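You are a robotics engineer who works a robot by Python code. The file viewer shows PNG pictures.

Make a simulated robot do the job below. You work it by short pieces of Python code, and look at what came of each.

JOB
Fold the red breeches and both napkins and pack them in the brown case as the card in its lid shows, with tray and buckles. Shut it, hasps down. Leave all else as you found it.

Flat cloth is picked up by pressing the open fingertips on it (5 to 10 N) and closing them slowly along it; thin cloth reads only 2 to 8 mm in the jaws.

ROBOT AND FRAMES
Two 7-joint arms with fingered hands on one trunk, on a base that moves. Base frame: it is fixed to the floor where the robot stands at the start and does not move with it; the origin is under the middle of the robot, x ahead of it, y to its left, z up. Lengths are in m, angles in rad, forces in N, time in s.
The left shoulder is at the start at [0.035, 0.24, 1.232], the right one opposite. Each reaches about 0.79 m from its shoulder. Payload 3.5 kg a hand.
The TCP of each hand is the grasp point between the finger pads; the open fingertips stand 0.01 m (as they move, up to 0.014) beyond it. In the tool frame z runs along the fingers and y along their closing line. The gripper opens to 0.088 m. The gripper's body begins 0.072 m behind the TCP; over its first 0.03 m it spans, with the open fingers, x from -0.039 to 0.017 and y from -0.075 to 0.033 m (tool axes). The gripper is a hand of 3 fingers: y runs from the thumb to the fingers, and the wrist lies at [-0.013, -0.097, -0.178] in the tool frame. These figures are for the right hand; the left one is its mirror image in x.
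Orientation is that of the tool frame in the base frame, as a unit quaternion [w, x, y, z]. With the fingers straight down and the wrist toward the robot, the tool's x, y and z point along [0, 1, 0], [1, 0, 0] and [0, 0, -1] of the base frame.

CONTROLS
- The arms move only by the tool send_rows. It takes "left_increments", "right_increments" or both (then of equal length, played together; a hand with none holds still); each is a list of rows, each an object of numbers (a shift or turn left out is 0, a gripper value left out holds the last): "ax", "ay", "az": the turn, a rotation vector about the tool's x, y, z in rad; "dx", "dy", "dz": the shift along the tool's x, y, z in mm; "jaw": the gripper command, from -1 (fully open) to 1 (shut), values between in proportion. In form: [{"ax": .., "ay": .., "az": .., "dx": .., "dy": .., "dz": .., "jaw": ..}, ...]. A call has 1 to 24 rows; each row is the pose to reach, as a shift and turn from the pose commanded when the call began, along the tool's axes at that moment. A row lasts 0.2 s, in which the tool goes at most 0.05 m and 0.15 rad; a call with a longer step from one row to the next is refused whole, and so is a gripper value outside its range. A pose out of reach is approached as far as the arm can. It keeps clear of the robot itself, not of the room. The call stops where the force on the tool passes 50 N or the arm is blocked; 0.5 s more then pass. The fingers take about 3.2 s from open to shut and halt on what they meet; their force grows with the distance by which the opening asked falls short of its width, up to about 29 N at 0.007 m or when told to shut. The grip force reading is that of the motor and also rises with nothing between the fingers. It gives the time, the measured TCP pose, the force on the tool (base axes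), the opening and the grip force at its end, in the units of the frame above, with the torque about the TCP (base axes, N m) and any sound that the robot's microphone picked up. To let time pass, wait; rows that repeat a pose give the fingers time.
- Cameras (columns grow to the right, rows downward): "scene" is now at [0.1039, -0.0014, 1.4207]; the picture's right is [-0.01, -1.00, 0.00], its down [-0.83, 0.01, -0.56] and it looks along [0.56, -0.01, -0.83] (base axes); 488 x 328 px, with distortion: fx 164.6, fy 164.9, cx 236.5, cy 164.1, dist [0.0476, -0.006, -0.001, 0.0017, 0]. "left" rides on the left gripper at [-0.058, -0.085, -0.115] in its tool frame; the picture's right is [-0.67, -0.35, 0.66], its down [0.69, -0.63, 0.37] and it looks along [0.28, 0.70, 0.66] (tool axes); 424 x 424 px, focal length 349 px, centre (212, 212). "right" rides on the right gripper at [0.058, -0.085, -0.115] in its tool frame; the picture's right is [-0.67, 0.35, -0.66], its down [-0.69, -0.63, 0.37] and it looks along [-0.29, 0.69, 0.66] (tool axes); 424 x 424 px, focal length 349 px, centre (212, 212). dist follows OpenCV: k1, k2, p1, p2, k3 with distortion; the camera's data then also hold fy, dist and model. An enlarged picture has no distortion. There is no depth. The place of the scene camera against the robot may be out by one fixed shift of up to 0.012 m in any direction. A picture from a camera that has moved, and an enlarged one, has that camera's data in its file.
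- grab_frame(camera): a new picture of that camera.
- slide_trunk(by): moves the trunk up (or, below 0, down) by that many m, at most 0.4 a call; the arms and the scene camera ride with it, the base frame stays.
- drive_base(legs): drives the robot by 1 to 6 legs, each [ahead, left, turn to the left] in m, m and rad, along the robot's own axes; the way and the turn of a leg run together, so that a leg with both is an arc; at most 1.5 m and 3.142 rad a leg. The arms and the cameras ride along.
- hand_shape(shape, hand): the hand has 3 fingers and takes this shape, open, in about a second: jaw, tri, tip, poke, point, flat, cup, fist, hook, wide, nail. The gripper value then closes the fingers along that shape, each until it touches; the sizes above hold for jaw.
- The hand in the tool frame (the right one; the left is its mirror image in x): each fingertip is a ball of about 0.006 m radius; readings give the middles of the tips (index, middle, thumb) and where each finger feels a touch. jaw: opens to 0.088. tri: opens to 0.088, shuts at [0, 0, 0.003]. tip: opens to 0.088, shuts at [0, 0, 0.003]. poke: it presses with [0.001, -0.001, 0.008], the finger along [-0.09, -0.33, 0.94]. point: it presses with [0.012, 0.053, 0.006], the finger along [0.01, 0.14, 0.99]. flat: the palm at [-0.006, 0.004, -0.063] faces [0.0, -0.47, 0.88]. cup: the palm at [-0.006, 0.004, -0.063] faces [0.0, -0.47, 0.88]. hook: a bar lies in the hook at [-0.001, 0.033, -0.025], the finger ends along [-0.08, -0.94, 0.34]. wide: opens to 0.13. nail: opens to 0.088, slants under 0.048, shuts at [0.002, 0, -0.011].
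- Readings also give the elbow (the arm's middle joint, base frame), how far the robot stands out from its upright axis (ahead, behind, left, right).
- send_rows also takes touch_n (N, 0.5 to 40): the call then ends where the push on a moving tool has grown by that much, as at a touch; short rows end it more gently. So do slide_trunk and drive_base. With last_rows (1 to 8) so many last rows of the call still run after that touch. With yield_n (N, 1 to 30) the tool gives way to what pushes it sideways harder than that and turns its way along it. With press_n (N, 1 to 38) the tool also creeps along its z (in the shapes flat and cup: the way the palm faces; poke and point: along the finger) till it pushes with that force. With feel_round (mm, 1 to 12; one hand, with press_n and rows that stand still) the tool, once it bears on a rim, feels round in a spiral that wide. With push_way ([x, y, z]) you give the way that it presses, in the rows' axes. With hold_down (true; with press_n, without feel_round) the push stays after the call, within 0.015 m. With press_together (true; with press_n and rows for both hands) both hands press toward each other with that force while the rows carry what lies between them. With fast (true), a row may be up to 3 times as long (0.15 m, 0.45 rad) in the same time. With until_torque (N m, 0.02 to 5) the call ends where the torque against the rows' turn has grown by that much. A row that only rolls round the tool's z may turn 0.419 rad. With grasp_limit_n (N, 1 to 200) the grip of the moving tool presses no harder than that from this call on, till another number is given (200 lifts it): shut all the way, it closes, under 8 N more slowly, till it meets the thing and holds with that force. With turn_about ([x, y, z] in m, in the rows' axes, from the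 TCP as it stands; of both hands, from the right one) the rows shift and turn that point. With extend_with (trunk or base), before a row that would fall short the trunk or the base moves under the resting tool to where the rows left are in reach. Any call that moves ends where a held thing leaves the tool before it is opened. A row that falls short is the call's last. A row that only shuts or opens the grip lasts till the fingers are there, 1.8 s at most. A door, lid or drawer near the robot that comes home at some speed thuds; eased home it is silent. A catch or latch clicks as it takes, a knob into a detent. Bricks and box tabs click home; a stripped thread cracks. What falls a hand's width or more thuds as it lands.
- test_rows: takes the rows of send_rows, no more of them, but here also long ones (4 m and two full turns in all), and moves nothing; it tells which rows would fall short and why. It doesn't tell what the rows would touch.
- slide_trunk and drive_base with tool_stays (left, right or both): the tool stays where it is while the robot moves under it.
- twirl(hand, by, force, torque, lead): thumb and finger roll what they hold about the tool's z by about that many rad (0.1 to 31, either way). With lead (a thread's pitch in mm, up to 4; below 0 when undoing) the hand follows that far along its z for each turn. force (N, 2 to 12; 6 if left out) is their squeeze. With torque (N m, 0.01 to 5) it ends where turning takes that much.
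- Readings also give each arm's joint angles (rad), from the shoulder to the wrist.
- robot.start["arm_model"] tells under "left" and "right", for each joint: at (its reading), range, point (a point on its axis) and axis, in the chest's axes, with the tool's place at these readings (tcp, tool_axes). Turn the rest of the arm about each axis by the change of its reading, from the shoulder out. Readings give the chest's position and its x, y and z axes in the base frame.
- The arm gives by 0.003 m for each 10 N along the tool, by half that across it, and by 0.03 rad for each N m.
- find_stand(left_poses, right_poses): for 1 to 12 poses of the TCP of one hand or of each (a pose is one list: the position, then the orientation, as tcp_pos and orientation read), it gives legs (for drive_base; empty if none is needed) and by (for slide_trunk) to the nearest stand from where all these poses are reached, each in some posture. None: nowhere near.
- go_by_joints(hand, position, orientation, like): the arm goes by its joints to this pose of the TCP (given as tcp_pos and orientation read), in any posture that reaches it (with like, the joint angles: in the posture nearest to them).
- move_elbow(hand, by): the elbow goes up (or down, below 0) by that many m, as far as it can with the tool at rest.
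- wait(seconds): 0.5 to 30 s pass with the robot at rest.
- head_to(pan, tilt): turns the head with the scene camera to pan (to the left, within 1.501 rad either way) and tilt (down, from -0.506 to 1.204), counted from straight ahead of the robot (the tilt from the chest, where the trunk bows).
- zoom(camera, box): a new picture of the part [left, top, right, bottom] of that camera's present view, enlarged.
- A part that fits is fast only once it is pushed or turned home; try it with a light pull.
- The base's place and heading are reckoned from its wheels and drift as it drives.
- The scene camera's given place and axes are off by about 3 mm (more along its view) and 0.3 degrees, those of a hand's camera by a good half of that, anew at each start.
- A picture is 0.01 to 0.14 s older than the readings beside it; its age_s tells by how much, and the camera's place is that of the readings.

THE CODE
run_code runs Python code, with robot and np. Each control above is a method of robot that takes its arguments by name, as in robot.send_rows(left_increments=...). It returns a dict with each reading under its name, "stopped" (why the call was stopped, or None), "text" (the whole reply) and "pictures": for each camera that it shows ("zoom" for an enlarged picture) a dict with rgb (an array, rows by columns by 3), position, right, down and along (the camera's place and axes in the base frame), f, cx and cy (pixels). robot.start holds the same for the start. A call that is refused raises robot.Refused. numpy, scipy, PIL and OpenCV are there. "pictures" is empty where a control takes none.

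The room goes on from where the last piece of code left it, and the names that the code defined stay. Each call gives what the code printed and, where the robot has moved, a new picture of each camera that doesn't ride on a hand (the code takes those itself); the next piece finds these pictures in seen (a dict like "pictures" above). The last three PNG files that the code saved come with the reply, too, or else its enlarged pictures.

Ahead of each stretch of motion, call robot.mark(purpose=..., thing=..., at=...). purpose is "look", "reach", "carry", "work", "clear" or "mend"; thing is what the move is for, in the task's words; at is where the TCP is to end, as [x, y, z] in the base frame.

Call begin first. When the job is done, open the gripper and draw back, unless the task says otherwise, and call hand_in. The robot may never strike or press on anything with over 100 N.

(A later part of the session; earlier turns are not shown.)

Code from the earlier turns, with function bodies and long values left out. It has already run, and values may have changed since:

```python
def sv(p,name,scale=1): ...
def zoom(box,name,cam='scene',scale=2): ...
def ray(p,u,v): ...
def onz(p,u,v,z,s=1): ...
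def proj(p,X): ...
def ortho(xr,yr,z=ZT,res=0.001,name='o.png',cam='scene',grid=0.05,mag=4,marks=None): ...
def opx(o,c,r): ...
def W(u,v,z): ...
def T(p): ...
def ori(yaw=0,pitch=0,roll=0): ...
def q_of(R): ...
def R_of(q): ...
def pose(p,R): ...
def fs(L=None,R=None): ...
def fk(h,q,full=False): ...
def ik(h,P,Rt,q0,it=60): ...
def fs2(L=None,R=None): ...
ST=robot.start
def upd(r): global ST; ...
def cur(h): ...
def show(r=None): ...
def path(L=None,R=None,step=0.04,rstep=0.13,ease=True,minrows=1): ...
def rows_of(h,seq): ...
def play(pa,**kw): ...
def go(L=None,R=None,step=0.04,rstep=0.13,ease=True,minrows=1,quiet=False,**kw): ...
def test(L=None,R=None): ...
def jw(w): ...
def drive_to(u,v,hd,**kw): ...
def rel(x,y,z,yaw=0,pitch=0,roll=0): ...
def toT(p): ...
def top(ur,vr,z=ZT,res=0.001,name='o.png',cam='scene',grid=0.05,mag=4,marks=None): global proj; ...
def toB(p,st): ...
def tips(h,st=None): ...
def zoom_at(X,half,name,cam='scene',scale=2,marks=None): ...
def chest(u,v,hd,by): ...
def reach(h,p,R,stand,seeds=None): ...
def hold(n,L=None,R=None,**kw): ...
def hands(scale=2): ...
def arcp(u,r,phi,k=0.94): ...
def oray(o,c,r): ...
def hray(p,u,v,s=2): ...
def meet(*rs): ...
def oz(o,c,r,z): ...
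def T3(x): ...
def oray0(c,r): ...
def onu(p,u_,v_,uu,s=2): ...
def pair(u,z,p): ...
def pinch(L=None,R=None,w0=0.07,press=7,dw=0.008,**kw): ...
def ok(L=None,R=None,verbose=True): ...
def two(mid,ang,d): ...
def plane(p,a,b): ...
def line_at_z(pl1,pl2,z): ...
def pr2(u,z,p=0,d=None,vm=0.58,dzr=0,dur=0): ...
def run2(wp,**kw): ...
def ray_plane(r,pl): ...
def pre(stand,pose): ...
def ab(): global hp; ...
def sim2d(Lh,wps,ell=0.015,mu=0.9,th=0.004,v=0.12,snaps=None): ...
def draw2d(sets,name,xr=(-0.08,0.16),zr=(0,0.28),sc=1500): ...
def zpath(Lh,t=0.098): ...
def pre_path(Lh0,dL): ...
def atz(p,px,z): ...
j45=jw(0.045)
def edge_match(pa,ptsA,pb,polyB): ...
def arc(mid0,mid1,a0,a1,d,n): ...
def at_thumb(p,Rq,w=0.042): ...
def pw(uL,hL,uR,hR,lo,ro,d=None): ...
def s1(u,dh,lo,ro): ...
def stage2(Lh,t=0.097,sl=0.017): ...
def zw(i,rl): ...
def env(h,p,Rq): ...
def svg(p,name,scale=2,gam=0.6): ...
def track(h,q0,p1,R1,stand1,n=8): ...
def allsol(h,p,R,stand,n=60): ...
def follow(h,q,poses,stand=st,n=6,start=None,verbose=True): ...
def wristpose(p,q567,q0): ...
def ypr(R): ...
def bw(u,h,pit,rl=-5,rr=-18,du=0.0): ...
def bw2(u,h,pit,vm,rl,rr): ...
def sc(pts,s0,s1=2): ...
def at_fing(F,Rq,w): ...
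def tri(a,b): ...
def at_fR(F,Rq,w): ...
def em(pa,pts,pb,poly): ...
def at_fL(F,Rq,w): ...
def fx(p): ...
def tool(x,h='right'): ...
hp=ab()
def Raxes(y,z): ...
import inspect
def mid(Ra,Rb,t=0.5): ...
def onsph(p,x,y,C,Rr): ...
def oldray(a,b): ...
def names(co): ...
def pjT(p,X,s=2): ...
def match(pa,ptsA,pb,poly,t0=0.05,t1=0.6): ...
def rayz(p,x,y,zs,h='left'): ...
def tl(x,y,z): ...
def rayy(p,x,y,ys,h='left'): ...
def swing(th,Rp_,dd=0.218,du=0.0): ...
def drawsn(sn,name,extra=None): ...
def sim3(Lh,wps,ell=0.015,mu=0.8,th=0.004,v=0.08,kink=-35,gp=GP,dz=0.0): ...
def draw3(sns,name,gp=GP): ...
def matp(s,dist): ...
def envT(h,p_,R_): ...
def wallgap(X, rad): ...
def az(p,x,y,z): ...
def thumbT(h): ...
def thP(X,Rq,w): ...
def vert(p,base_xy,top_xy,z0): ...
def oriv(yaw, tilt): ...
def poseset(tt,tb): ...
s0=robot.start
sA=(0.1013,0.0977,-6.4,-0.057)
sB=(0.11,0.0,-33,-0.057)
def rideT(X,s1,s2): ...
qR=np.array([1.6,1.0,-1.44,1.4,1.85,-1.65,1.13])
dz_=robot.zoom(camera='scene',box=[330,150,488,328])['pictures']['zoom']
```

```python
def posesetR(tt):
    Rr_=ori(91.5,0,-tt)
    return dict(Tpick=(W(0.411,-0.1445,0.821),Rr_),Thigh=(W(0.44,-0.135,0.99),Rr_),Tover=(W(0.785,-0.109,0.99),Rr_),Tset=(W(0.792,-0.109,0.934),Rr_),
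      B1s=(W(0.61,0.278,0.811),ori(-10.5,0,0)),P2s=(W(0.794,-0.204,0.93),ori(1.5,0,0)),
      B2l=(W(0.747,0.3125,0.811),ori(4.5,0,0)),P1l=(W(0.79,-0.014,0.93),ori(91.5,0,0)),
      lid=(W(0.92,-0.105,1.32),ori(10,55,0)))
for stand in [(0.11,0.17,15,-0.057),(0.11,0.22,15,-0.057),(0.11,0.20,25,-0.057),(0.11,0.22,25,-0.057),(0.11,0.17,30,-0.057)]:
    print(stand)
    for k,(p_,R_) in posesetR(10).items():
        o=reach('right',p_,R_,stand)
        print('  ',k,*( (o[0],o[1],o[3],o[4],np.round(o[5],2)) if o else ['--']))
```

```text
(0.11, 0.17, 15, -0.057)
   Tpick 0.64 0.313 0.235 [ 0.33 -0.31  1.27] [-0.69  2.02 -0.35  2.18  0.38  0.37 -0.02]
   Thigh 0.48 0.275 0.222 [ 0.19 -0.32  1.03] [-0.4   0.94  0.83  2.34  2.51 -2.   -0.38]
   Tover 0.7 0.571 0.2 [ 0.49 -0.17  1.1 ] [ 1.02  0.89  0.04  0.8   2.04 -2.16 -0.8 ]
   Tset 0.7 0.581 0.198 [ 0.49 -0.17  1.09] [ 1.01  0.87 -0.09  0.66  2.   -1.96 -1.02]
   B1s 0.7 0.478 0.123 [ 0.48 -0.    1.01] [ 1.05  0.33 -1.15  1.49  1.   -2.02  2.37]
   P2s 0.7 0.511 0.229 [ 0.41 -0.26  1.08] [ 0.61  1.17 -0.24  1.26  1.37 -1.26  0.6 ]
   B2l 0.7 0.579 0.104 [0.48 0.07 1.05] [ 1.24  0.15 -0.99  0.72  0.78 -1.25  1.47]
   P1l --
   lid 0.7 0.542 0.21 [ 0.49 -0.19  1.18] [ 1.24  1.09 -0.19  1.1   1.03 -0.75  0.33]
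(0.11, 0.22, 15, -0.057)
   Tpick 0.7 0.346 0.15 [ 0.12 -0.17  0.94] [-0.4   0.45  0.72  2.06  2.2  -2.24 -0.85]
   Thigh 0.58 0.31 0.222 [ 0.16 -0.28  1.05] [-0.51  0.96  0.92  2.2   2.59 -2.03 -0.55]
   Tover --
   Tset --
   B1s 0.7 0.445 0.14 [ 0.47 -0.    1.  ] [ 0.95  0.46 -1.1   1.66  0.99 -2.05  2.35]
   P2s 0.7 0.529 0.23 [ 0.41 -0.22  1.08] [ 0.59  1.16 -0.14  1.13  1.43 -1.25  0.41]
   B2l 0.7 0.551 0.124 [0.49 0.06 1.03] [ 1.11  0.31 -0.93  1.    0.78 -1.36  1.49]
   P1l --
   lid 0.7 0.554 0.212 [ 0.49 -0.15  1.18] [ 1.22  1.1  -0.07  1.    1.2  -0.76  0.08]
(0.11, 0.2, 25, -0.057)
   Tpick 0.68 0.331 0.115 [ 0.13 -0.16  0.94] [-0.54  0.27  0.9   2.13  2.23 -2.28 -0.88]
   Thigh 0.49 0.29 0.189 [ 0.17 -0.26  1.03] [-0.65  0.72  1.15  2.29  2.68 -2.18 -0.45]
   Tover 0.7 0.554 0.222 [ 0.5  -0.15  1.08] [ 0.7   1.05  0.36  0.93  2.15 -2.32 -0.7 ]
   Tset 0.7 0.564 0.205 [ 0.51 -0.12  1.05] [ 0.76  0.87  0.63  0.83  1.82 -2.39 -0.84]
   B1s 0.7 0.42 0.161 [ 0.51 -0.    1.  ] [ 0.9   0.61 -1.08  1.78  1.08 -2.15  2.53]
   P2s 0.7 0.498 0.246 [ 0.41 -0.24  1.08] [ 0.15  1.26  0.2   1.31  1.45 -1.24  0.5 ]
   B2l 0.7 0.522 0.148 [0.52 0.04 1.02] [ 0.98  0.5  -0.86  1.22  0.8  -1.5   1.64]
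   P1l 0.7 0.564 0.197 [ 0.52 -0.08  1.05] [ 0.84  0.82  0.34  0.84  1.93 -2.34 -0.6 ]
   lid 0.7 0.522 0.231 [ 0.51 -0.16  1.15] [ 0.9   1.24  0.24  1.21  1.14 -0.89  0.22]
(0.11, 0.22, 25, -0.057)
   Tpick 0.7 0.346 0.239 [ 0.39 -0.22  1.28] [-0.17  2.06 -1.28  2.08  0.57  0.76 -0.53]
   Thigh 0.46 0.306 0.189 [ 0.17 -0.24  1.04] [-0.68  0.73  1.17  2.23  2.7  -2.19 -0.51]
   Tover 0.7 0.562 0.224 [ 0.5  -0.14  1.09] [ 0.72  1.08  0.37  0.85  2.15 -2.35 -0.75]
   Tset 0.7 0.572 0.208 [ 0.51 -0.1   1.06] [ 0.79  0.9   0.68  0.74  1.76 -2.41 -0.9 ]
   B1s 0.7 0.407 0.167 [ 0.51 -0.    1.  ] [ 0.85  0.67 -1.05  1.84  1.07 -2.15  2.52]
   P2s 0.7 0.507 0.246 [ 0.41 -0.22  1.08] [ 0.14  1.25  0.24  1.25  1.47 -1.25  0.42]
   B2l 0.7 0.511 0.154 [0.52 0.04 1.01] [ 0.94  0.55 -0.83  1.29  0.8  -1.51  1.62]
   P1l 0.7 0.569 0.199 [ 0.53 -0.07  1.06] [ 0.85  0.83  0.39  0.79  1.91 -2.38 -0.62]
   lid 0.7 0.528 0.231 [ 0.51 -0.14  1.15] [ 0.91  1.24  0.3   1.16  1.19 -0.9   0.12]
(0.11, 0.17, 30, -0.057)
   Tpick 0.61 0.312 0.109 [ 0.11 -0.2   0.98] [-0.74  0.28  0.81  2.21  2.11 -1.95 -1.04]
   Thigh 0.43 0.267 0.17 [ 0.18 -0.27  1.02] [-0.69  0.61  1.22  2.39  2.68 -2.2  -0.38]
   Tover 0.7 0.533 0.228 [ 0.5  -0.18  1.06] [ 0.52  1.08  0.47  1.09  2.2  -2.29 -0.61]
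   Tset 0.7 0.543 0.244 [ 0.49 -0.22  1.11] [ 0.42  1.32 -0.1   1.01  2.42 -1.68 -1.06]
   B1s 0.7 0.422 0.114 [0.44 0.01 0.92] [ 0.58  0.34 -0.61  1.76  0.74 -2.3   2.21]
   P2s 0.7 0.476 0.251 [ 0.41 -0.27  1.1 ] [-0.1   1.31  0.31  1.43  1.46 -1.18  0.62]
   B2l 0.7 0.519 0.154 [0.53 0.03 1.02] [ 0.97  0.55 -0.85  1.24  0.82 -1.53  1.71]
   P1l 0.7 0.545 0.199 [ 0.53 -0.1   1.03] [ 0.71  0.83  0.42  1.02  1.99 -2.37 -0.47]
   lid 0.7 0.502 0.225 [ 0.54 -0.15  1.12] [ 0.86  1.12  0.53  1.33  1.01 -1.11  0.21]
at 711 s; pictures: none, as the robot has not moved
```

```python
print([k for k in s0.keys()])
print(s0['text'][:1800])
p0s=s0['pictures']['scene']; svg(p0s,'z1.png',3,0.6)
pn=robot.grab_frame(camera='scene')['pictures']['scene']; svg(pn,'z2.png',3,0.6)
```

```text
['stopped', 'text', 't', 'left_tcp_pos', 'left_orientation', 'left_force', 'left_torque', 'left_width', 'left_grip_force', 'left_shape', 'left_fingertips', 'left_joint angles', 'left_elbow', 'right_tcp_pos', 'right_orientation', 'right_force', 'right_torque', 'right_width', 'right_grip_force', 'right_shape', 'right_fingertips', 'right_joint angles', 'right_elbow', 'trunk travel left (down, up)', 'robot x, y, heading', 'stands out', 'chest position', 'chest axes', 'head pan, tilt', 'pictures', 'arm_model']
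t: 0.0
left_tcp_pos: [0.4438, 0.2745, 1.0039]
left_orientation: [-0.002, 0.707, 0.707, -0.001]
left_force: [0.0, 0.0, 0.0]
left_torque: [0.0, 0.0, 0.0]
left_width: 0.0877
left_grip_force: 0.1
left_shape: jaw
left_fingertips: [[-0.0055, 0.0493, 0.0017], [0.0088, 0.0496, 0.0044], [0.0001, -0.0499, 0.0008]]
left_joint angles: [0.384, 0.264, 0.152, 2.203, 1.176, -2.416, 1.038]
left_elbow: [0.159, 0.313, 0.966]
right_tcp_pos: [0.4169, -0.4819, 0.9691]
right_orientation: [-0.001, 0.709, 0.705, -0.001]
right_force: [0.0, 0.0, 0.0]
right_torque: [0.0, 0.0, 0.0]
right_width: 0.0877
right_grip_force: 0.2
right_shape: jaw
right_fingertips: [[0.0051, 0.0485, 0.0022], [-0.0087, 0.0503, 0.0021], [0.0008, -0.0505, 0.0007]]
right_joint angles: [0.56, 0.154, 1.0, 1.906, 1.103, -2.405, 0.143]
right_elbow: [0.197, -0.294, 0.982]
trunk travel left (down, up): [-0.308, 0.147]
robot x, y, heading: [0.003, 0.0017, 0.002]
stands out: [0.51, 0.23, 0.37, 0.55]
chest position: [-0.0098, -0.0004, 1.2324]
chest axes: [[0.9982, 0.0, -0.0606], [0.0, 1.0, 0.0003], [0.0606, -0.0003, 0.9982]]
head pan, tilt: [-0.01, 0.913]
at 711 s; pictures: z1.png, z2.png
```

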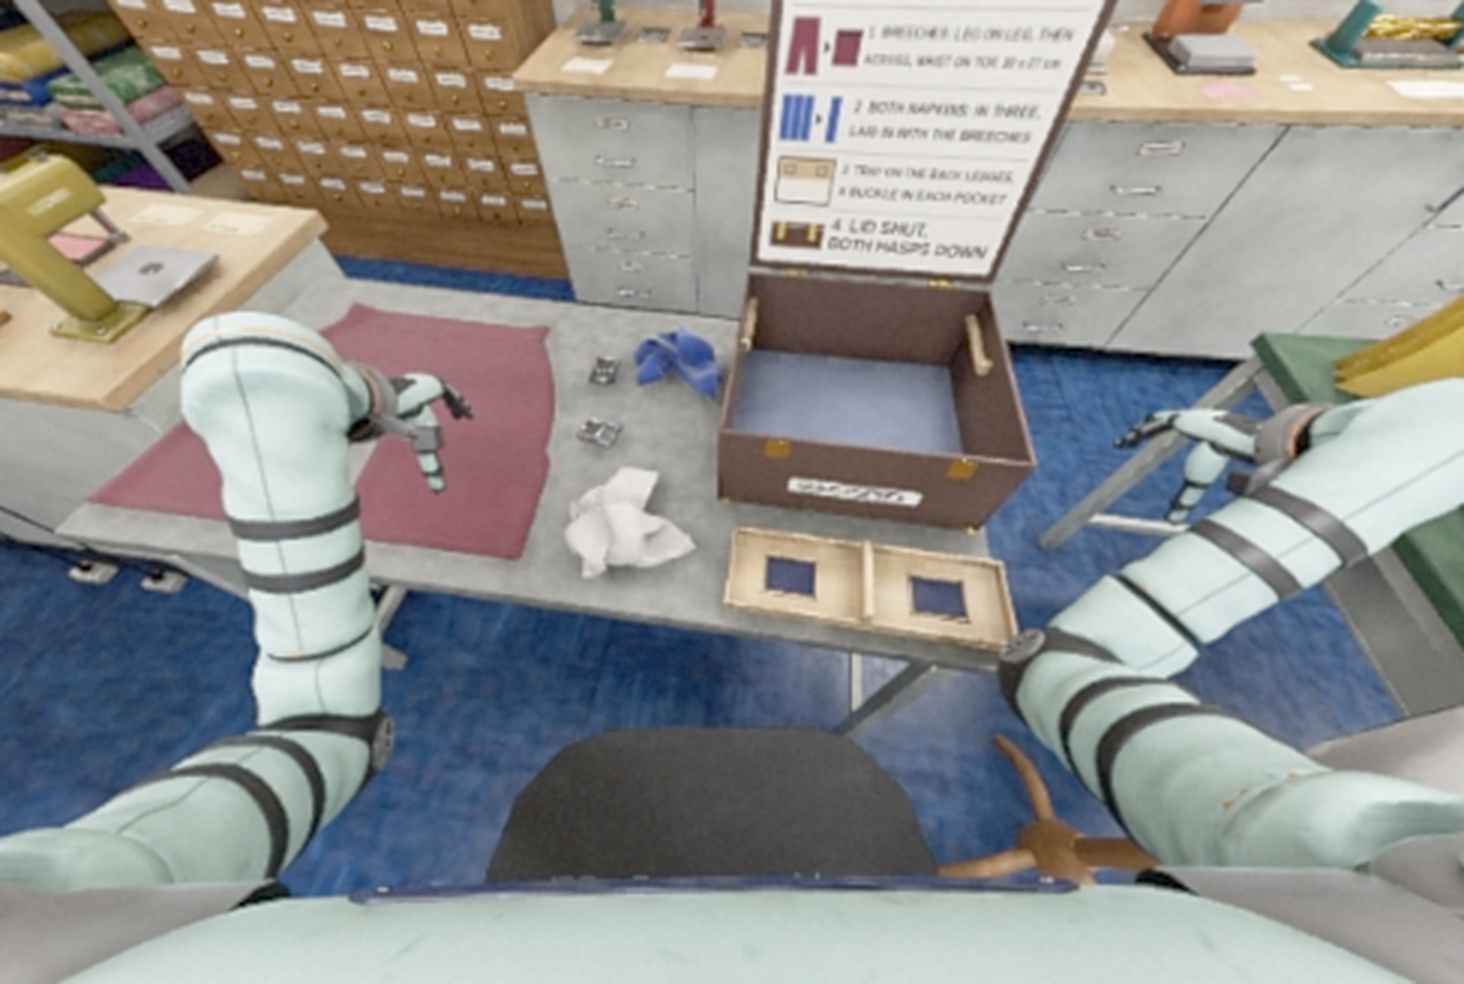

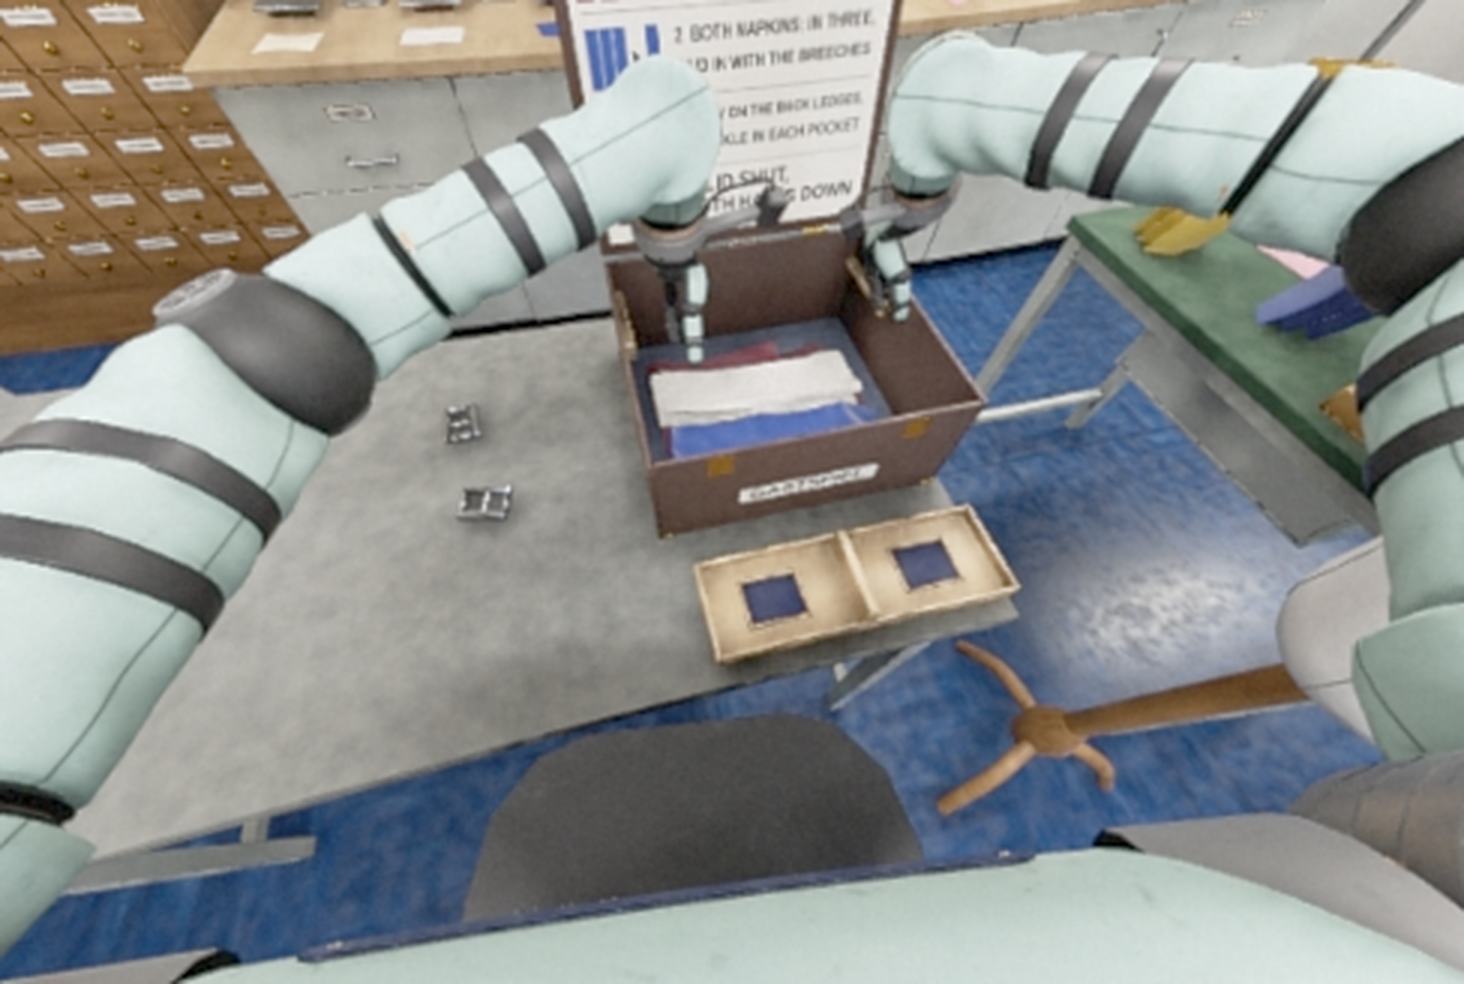

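```python
import cv2
def rayB(p,x,y,s=3):
    K=np.array([[p['f'],0,p['cx']],[0,p.get('fy',p['f']),p['cy']],[0,0,1]])
    n=cv2.undistortPoints(np.array([[[x/s-0.33,y/s-0.33]]],float),K,np.array(p.get('dist',[0]*5),float))[0,0]
    d=np.array(p['right'])*n[0]+np.array(p['down'])*n[1]+np.array(p['along']); return np.array(p['position']),d/np.linalg.norm(d)
def outline(p):
    im=p['rgb'].astype(float); g=im.mean(2); sat=im.max(2)-im.min(2)
    m=((g<60)&(sat<14)).astype(np.uint8); m[:232]=0
    n,l=cv2.connectedComponents(m); m=(l==l[268,238]).astype(np.uint8)
    c=max(cv2.findContours(m,cv2.RETR_EXTERNAL,cv2.CHAIN_APPROX_NONE)[0],key=len)[:,0]
    return c[::6]
def body(p,c,xyh,z):
    out=[]
    for x,y in c:
        o,d=rayB(p,x+0.33,y+0.33,1); X=o+d*((z-o[2])/d[2]); a=-xyh[2]
        out.append(np.array([[np.cos(a),-np.sin(a)],[np.sin(a),np.cos(a)]])@(X[:2]-xyh[:2]))
    return np.array(out)
c0=outline(p0s); c1=outline(pn)
x0=np.array(s0['robot x, y, heading']); x1=np.array(ST['robot x, y, heading'])
for z in (0.3,0.5,0.7,0.8,0.9,1.0):
    a=body(p0s,c0,x0,z); b=body(pn,c1,x1,z)
    def wid(q,f): 
        k=np.abs(q[:,0]-f)<0.012; return (round(q[k,1].max(),3),round(q[k,1].min(),3)) if k.any() else None
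    print(z,'front',round(a[:,0].max(),3),round(b[:,0].max(),3),'width@.11',wid(a,0.11),wid(b,0.11),'max w',round(a[:,1].max(),3),round(b[:,1].max(),3), 'max radius',round(np.linalg.norm(b,axis=1).max(),3))
```

```text
0.3 front 0.337 0.269 width@.11 (np.float64(0.371), np.float64(-0.39)) (np.float64(0.369), np.float64(-0.354)) max w 0.386 0.387 max radius 0.394
0.5 front 0.295 0.243 width@.11 (np.float64(0.304), np.float64(-0.321)) (np.float64(0.298), np.float64(-0.291)) max w 0.316 0.312 max radius 0.329
0.7 front 0.253 0.217 width@.11 (np.float64(0.238), np.float64(-0.252)) (np.float64(0.23), np.float64(-0.226)) max w 0.247 0.237 max radius 0.266
0.8 front 0.231 0.204 width@.11 (np.float64(0.204), np.float64(-0.218)) (np.float64(0.193), np.float64(-0.193)) max w 0.212 0.199 max radius 0.239
0.9 front 0.21 0.192 width@.11 (np.float64(0.171), np.float64(-0.183)) (np.float64(0.159), np.float64(-0.164)) max w 0.177 0.162 max radius 0.217
1.0 front 0.189 0.179 width@.11 (np.float64(0.137), np.float64(-0.149)) (np.float64(0.124), np.float64(-0.133)) max w 0.143 0.124 max radius 0.195
at 711 s; pictures: none, as the robot has not moved
```

```python
for z in (0.8,0.9):
    b=body(pn,c1,x1,z); print(z,[(a,round(float((b@np.array([np.cos(np.radians(a)),np.sin(np.radians(a))])).max()),3)) for a in (6.4,20,30,40)])
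def posesetL(tt):
    Rr_=oriv(-88.5,tt)
    return dict(Tpick=(W(0.411,-0.1445,0.821),Rr_),Thigh=(W(0.44,-0.135,0.99),Rr_),Tover=(W(0.785,-0.109,0.99),Rr_),Tset=(W(0.792,-0.109,0.934),Rr_),
      B1l=(W(0.61,0.278,0.811),oriv(-100.5,8)),B1s=(W(0.61,0.278,0.811),ori(-10.5,0,-10)),B2l=(W(0.747,0.3125,0.811),oriv(4.5,8)),B2s=(W(0.747,0.3125,0.811),ori(-85.5,0,-10)),
      P1l=(W(0.79,-0.014,0.93),oriv(-88.5,8)),P2l=(W(0.794,-0.204,0.93),oriv(-88.5,8)),P2s=(W(0.794,-0.204,0.93),ori(1.5,0,-10)),
      lid=(W(0.92,-0.105,1.32),ori(-20,55,0)))
for stand in [(0.1013,0.0977,-40,-0.057),(0.1013,0.05,-40,-0.057),(0.1013,0.03,-38,-0.057),(0.1013,0.05,-45,-0.057)]:
    print(stand)
    for k,(p_,R_) in posesetL(8).items():
        o=reach('left',p_,R_,stand)
        print('  ',k,*( (o[0],o[1],o[3],o[4],np.round(o[5],2)) if o else ['--']))
```

```text
0.8 [(6.4, 0.213), (20, 0.228), (30, 0.236), (40, 0.239)]
0.9 [(6.4, 0.198), (20, 0.209), (30, 0.213), (40, 0.213)]
(0.1013, 0.0977, -40, -0.057)
   Tpick 0.7 0.359 0.115 [0.44 0.22 0.91] [ 0.48  0.35 -0.77  2.04  0.78 -1.64  0.66]
   Thigh 0.59 0.317 0.09 [0.45 0.13 0.94] [ 0.71  0.15 -0.38  2.23  1.48 -2.57  1.06]
   Tover 0.7 0.544 0.183 [0.58 0.19 1.09] [ 1.1   0.75 -0.34  1.08  1.63 -1.57 -0.2 ]
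   Tset 0.7 0.553 0.18 [0.58 0.19 1.07] [ 1.05  0.73 -0.42  0.99  1.61 -1.4  -0.34]
   B1l 0.7 0.391 0.142 [0.34 0.38 0.9 ] [-0.08  0.37  0.81  1.88  2.01 -2.36 -0.62]
   B1s 0.63 0.309 0.253 [0.46 0.5  1.21] [-0.8   1.7  -0.07  2.18  0.1  -0.67  2.35]
   B2l 0.7 0.404 0.233 [0.44 0.48 1.03] [-0.18  1.07  0.1   1.8   0.85 -1.41  1.38]
   B2s 0.7 0.549 0.194 [0.5  0.35 0.97] [ 0.39  0.73  0.86  0.96  1.82 -2.42 -0.56]
   P1l 0.7 0.514 0.188 [0.56 0.26 1.03] [ 0.78  0.76 -0.06  1.26  1.61 -1.66 -0.3 ]
   P2l --
   P2s 0.7 0.58 0.147 [0.55 0.09 1.11] [ 1.35  0.48 -0.88  0.74  1.   -1.43  1.74]
   lid 0.7 0.547 0.188 [0.6  0.2  1.22] [ 1.53  0.97 -0.75  1.11  0.49 -1.01  1.25]
(0.1013, 0.05, -40, -0.057)
   Tpick 0.63 0.32 0.085 [0.38 0.21 0.88] [ 0.24  0.28 -0.61  2.18  0.76 -1.73  0.46]
   Thigh 0.42 0.274 0.121 [0.48 0.13 0.94] [ 0.68  0.34 -0.39  2.39  1.64 -2.55  1.19]
   Tover 0.7 0.523 0.186 [0.58 0.17 1.06] [ 0.96  0.76 -0.14  1.22  1.63 -1.73 -0.16]
   Tset 0.7 0.532 0.184 [0.57 0.18 1.04] [ 0.91  0.74 -0.2   1.15  1.58 -1.56 -0.31]
   B1l 0.7 0.409 0.2 [0.34 0.45 1.  ] [-0.44  0.78  0.57  1.78  2.07 -1.67 -1.  ]
   B1s 0.67 0.326 0.12 [0.24 0.37 0.92] [-0.41  0.28  0.74  2.15  1.17 -1.47  0.47]
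   B2l 0.7 0.412 0.182 [0.38 0.38 0.94] [-0.12  0.63  0.54  1.77  0.75 -1.54  0.85]
   B2s 0.7 0.565 0.24 [0.5  0.38 1.05] [ 0.17  1.17  0.05  0.78  2.43 -1.8  -0.97]
   P1l 0.7 0.5 0.181 [0.54 0.21 1.  ] [ 0.69  0.69  0.2   1.34  1.59 -1.88 -0.31]
   P2l 0.7 0.579 0.166 [0.57 0.09 1.09] [ 1.2   0.62 -0.51  0.74  1.6  -1.31 -0.43]
   P2s 0.7 0.547 0.167 [0.57 0.1  1.09] [ 1.2   0.64 -0.8   1.05  1.02 -1.57  1.82]
   lid 0.7 0.525 0.203 [0.6  0.19 1.21] [ 1.42  1.09 -0.64  1.26  0.54 -1.04  1.2 ]
(0.1013, 0.03, -38, -0.057)
   Tpick 0.6 0.312 0.068 [0.34 0.2  0.87] [ 0.16  0.21 -0.55  2.21  0.76 -1.76  0.33]
   Thigh 0.39 0.265 0.116 [0.47 0.12 0.94] [ 0.65  0.32 -0.36  2.43  1.7  -2.62  1.2 ]
   Tover 0.7 0.522 0.185 [0.57 0.17 1.06] [ 0.96  0.75 -0.14  1.23  1.65 -1.75 -0.18]
   Tset 0.7 0.532 0.185 [0.57 0.17 1.05] [ 0.91  0.75 -0.24  1.15  1.62 -1.55 -0.33]
   B1l 0.7 0.419 0.206 [0.34 0.44 1.  ] [-0.42  0.82  0.55  1.73  2.1  -1.68 -1.04]
   B1s 0.7 0.335 0.143 [0.24 0.39 0.94] [-0.48  0.42  0.66  2.11  1.19 -1.34  0.5 ]
   B2l 0.7 0.419 0.257 [0.47 0.43 1.17] [-0.2   1.61 -0.36  1.73  0.85 -0.87  1.67]
   B2s 0.7 0.574 0.238 [0.51 0.36 1.06] [ 0.28  1.16 -0.01  0.66  2.44 -1.86 -1.01]
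   P1l 0.7 0.503 0.191 [0.55 0.23 1.01] [ 0.68  0.78  0.07  1.33  1.67 -1.77 -0.34]
   P2l 0.7 0.577 0.166 [0.57 0.09 1.09] [ 1.19  0.61 -0.5   0.77  1.61 -1.33 -0.44]
   P2s 0.7 0.542 0.167 [0.57 0.1  1.09] [ 1.19  0.64 -0.79  1.09  1.02 -1.57  1.81]
   lid 0.7 0.524 0.202 [0.6  0.19 1.2 ] [ 1.41  1.07 -0.62  1.26  0.56 -1.02  1.16]
(0.1013, 0.05, -45, -0.057)
   Tpick 0.57 0.303 0.076 [0.37 0.21 0.88] [ 0.13  0.25 -0.51  2.25  0.73 -1.76  0.42]
   Thigh 0.34 0.253 0.125 [0.48 0.12 0.93] [ 0.61  0.37 -0.31  2.47  1.73 -2.68  1.3 ]
   Tover 0.7 0.504 0.185 [0.58 0.15 1.03] [ 0.84  0.73  0.11  1.33  1.59 -1.91 -0.1 ]
   Tset 0.7 0.514 0.192 [0.58 0.18 1.03] [ 0.77  0.8  -0.06  1.26  1.58 -1.62 -0.26]
   B1l 0.7 0.407 0.246 [0.52 0.38 1.26] [-0.24  1.97 -0.97  1.81  0.39  0.74  0.01]
   B1s 0.66 0.325 0.12 [0.24 0.39 0.94] [-0.56  0.3   0.77  2.15  1.19 -1.34  0.47]
   B2l 0.7 0.405 0.174 [0.38 0.36 0.94] [-0.21  0.57  0.67  1.8   0.76 -1.53  0.8 ]
   B2s 0.7 0.561 0.241 [0.5  0.38 1.05] [-0.02  1.15  0.26  0.82  2.42 -1.83 -0.97]
   P1l 0.7 0.484 0.184 [0.55 0.2  0.99] [ 0.58  0.7   0.36  1.43  1.61 -1.97 -0.27]
   P2l 0.7 0.56 0.183 [0.59 0.11 1.08] [ 1.07  0.75 -0.45  0.93  1.6  -1.34 -0.33]
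   P2s 0.7 0.526 0.183 [0.59 0.1  1.08] [ 1.1   0.77 -0.73  1.2   1.04 -1.64  1.89]
   lid 0.7 0.507 0.217 [0.61 0.2  1.2 ] [ 1.31  1.23 -0.56  1.36  0.59 -1.08  1.22]
at 711 s; pictures: none, as the robot has not moved
```

```python
def Bd(x,y,z,s=sA):
    a=np.radians(s[2]); return W(s[0]+x*np.cos(a)-y*np.sin(a),s[1]+x*np.sin(a)+y*np.cos(a),z)
for z in (0.78,0.86,0.94,1.02):
    Rq=ori(-6.4-70,0,-45)
    seq=[(Bd(0.42,0.05,1.0),ori(-40,-10,-20),j45),(Bd(0.34,0.05,z),Rq,j45)]+[(Bd(x,0.05,z),Rq,j45) for x in np.arange(0.30,0.0,-0.02)]
    t_=robot.test_rows(left_increments=rows_of('left',seq))['text']
    print(z,t_[:330],'\n')
```

```text
0.78 left hand would fall short: row 11, 12, 13, 14, 15, 16, 17 (row 11: the arm would meet the robot's body; short by 0.007 m and 0.0 rad; no clear posture reaches the last pose from here; it does with the base -0.071 m ahead and 0.071 to the left; with extend_with the robot looks for a place from which the rows are in reach)
left f 

0.86 left hand would fall short: row 15, 16, 17 (row 15: joint 4 at its end (1 is at the shoulder); short by 0.006 m and 0.0 rad; no clear posture reaches the last pose from here; it does with the base -0.071 m ahead and 0.071 to the left; with extend_with the robot looks for a place from which the rows are in reach)
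left fingertips  

0.94 left hand would fall short: row 11, 12, 13, 14, 15, 16, 17 (row 11: joint 4 at its end (1 is at the shoulder); short by 0.018 m and 0.0 rad; no clear posture reaches the last pose from here; it does with the base -0.071 m ahead and 0.071 to the left and the trunk moved by 0.15; with extend_with the robot looks for a place from w 

1.02 left hand would fall short: row 9, 10, 11, 12, 13, 14, 15, 16, 17 (row 9: joint 4 at its end (1 is at the shoulder); short by 0.01 m and 0.0 rad; the last pose is in reach with the trunk moved by -0.25 m; with extend_with the robot looks for a place from which the rows are in reach)
left fingertips at the last pose, as now bent
at 711 s; pictures: scene
```

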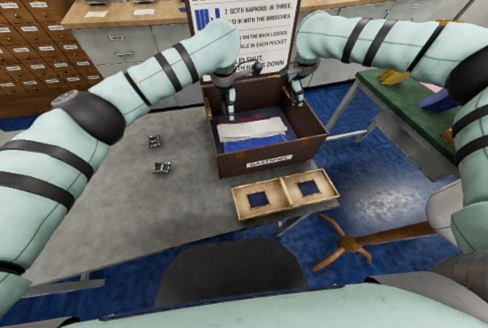

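```python
import re
for z in (0.80,0.76,0.72,0.68):
    Rq=ori(-6.4-100,0,-40)
    rr_=np.arange(0.34,0.08,-0.02); ca,sa=np.cos(np.radians(35)),np.sin(np.radians(35))
    seq=[(Bd(0.42,0.15,1.0),ori(-50,-10,-20),1.0),(Bd(0.36*ca,0.36*sa,z),Rq,1.0)]+[(Bd(x*ca,x*sa,z),Rq,1.0) for x in rr_]
    t_=robot.test_rows(left_increments=rows_of('left',seq))['text']
    m=re.search(r'\(row (\d+): ([^;]*); short by ([\d.]+)',t_)
    print(z,(round(rr_[int(m.group(1))-3],2) if int(m.group(1))>=3 else 'early',m.group(2),m.group(3)) if m else t_[:60])
```

```text
0.8 (np.float64(0.1), "the arm would meet the robot's body", '0.022')
0.76 (np.float64(0.18), "the arm would meet the robot's body", '0.01')
0.72 (np.float64(0.22), "the arm would meet the robot's body", '0.005')
0.68 (np.float64(0.22), "the arm would meet the robot's body", '0.005')
at 711 s; pictures: scene
```

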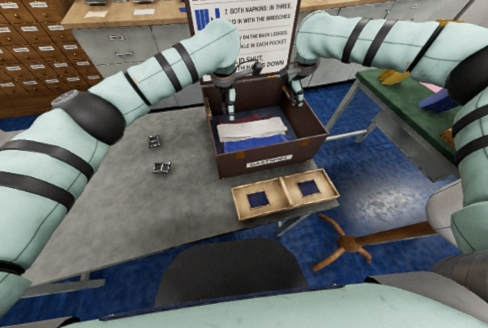

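```python
sB=(0.10,0.06,-40,-0.057)
qL=np.array([1.52,0.32,-0.99,1.16,1.81,-2.06,1.85]); qR=np.array([1.6,1.0,-1.44,1.4,1.85,-1.65,1.13])
tgtL=rideT((0.455,-0.125,1.02),sB,sA); print(tgtL)
Lp=[(W(0.58,0.06,1.03),ori(-25,-12,3)),(W(*tgtL),oriv(-88.5+33.6,8))]
Rp=[(W(0.55,-0.20,1.04),ori(0,-28,-8)),(Bd(0.33,-0.21,1.04),ori(0,-38,0))]
q1=follow('left',qL,Lp,stand=sA); q2=follow('right',qR,Rp,stand=sA)
print(ok(L=Lp,R=Rp))
Rt=oriv(-88.5,8)
TP=[(W(0.425,-0.14,0.93),Rt),(W(0.411,-0.1445,0.821),Rt),(W(0.42,-0.14,0.93),Rt),(W(0.45,-0.135,1.0),Rt),(W(0.6,-0.12,1.01),Rt),(W(0.785,-0.109,0.99),Rt),(W(0.792,-0.109,0.934),Rt)]
q3=follow('left',q1,TP,stand=sB)
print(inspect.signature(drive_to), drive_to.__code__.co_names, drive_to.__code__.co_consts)
```

```text
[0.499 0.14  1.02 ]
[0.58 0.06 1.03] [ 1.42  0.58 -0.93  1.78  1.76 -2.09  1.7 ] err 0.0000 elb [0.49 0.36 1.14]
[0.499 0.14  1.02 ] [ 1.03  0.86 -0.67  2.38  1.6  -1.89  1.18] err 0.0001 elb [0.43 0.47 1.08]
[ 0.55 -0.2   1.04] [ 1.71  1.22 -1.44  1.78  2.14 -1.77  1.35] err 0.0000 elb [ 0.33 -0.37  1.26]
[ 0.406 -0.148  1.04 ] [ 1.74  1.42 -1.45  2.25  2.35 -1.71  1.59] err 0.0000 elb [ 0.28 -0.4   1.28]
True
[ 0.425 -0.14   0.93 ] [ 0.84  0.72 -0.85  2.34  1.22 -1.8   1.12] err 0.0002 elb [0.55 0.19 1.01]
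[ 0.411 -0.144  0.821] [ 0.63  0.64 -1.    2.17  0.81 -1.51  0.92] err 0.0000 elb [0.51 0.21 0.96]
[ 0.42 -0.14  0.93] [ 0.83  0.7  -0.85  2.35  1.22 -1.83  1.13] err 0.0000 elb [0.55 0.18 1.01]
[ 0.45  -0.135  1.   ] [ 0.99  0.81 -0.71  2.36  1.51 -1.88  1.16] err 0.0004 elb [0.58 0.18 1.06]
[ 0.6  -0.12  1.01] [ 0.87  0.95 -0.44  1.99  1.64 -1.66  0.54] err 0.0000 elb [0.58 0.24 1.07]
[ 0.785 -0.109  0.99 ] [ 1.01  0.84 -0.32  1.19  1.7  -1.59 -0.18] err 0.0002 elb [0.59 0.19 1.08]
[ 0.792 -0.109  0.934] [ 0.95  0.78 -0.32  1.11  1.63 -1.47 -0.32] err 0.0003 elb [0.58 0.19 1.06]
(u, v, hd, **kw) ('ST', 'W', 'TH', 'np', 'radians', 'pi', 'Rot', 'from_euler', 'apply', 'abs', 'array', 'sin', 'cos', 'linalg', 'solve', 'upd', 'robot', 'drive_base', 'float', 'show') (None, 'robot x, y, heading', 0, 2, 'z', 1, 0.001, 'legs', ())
at 711 s; pictures: scene
```

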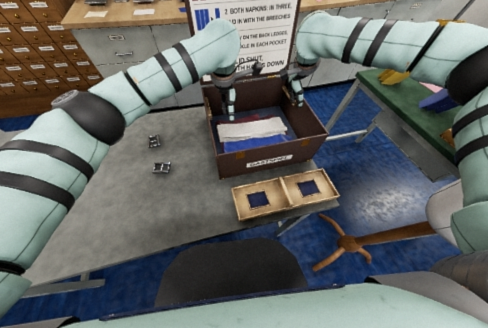

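```python
j36=jw(0.036)
Lp=[(W(0.58,0.06,1.03),ori(-25,-12,3),j36),(W(*tgtL),oriv(-88.5+33.6,8),j36)]
robot.mark(purpose='reach',thing='tray',at=[float(x) for x in W(0.411,-0.1445,0.821)])
r=go(L=Lp,R=Rp,step=0.035,rstep=0.12)
cs=robot.zoom(camera='scene',box=[195,68,335,162])['pictures']['zoom']; svg(cs,'z3.png',2,0.55)
ab()
```

```text
t 714.1 stopped: None
  left T [0.4978 0.1408 1.0199] ypr [-54.4   0.2   8.1] F [-1.1, -1.0, -1.4] w 0.0358 g 0.1 elb [0.43 0.48 1.08] q [ 1.    0.87 -0.66  2.41  1.6  -1.9   1.2 ]
  right T [ 0.4057 -0.1472  1.0393] ypr [ -0.1 -37.9  -0.1] F [0.9, -0.6, 0.8] w 0.0342 g 0.0 elb [ 0.28 -0.4   1.28] q [ 1.74  1.41 -1.45  2.27  2.35 -1.7   1.61]
  base [0.1014 0.0973] -6.4 chest [0.1078 0.0953 1.1761] bow 0.112 trunk [-0.253, 0.202] out [0.43, 0.26, 0.49, 0.54]
  > left joints allow a turn about the tool's z of: [2.094, -1.047]
  > right joints allow a turn about the tool's z of: [1.396, -1.222]
  > stops so far: 2, the hardest at 87 N
at 714 s; pictures: scene, z3.png, ab.png
```

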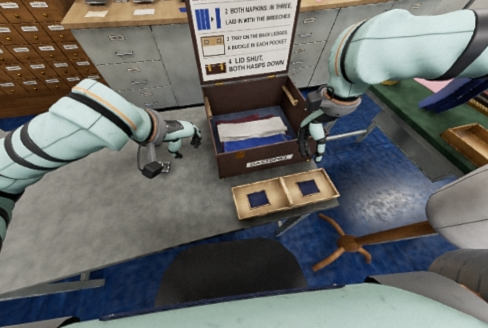

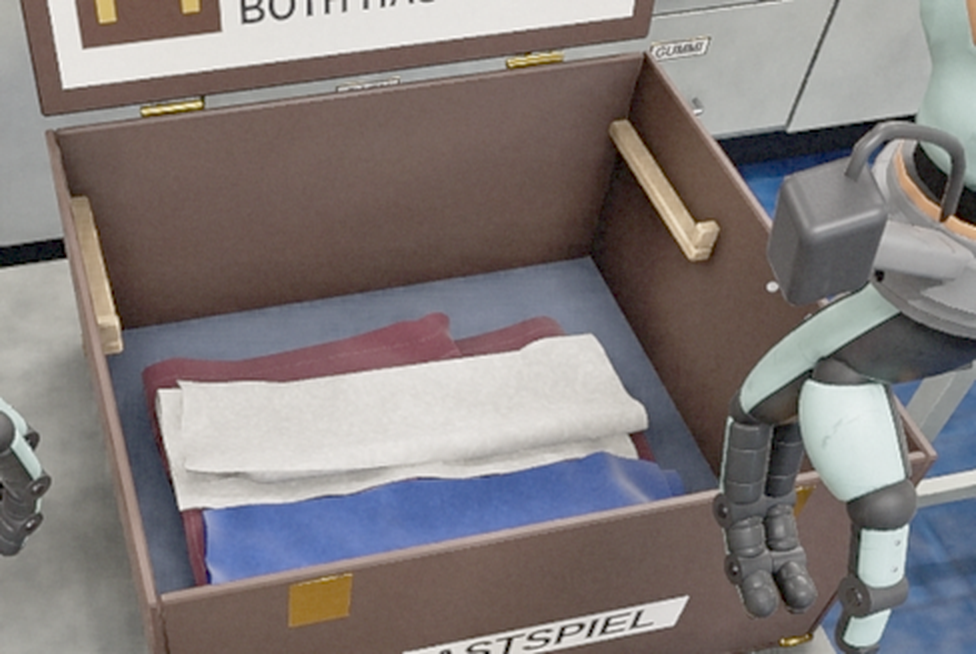

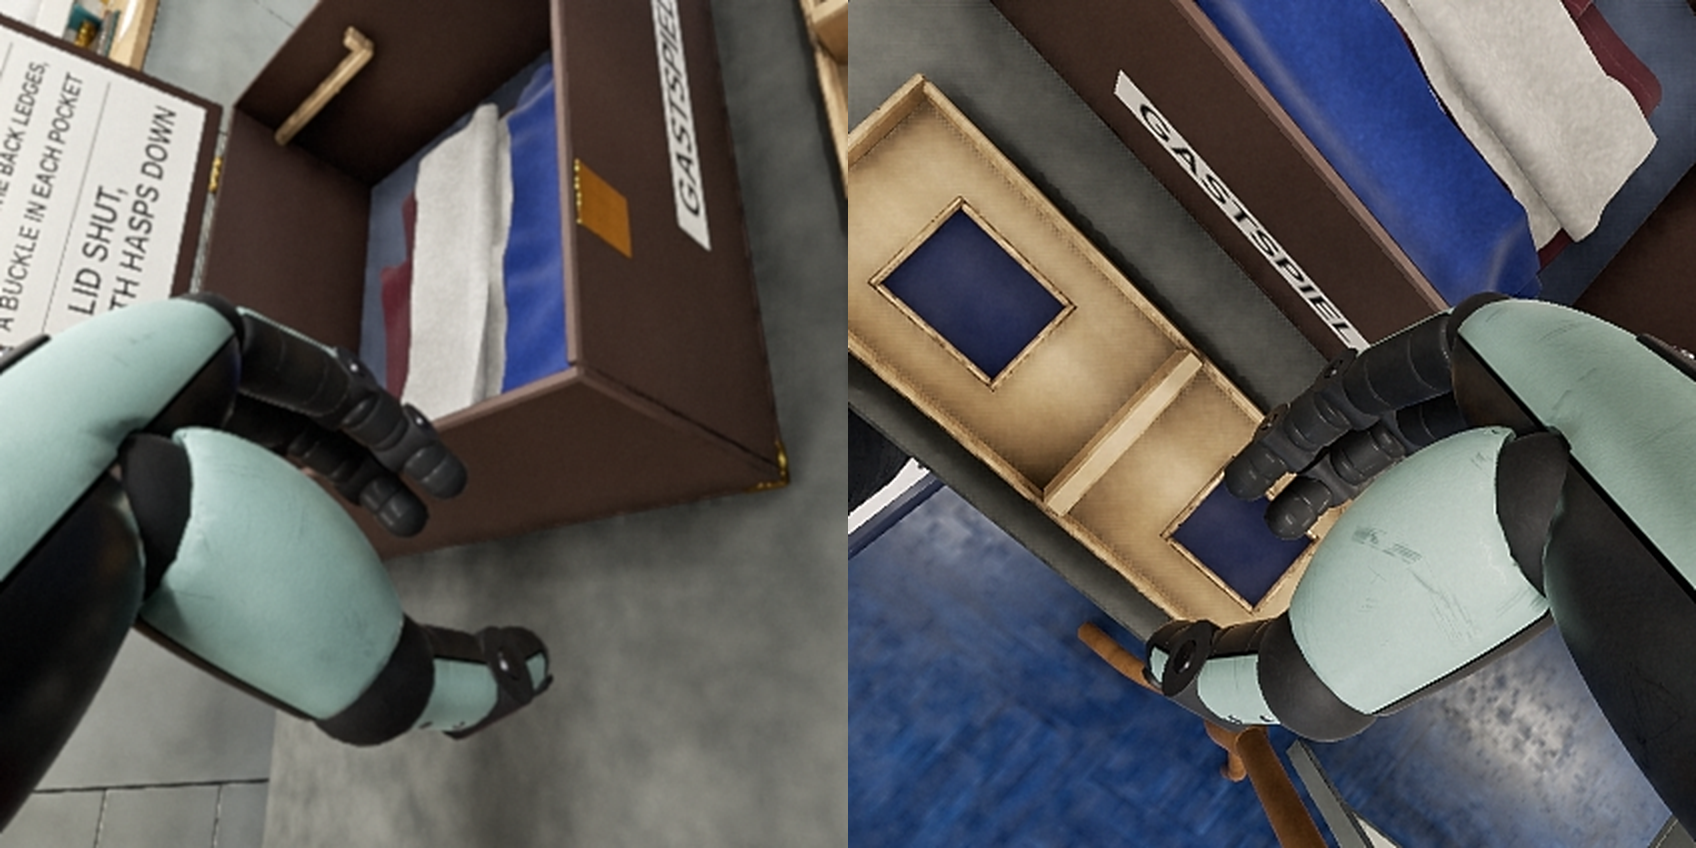

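```python
hpB={k:dict(v) for k,v in hp.items()}
tr1=robot.zoom(camera='right',box=[0,20,200,220])['pictures']['zoom']; svg(tr1,'z1.png',2,0.8)
tr2=robot.zoom(camera='right',box=[80,160,240,320])['pictures']['zoom']; svg(tr2,'z2.png',2,0.8)
ll=robot.zoom(camera='left',box=[105,0,205,100])['pictures']['zoom']; svg(ll,'z3.png',2,0.6)
```

```text
at 714 s; pictures: z1.png, z2.png, z3.png
```

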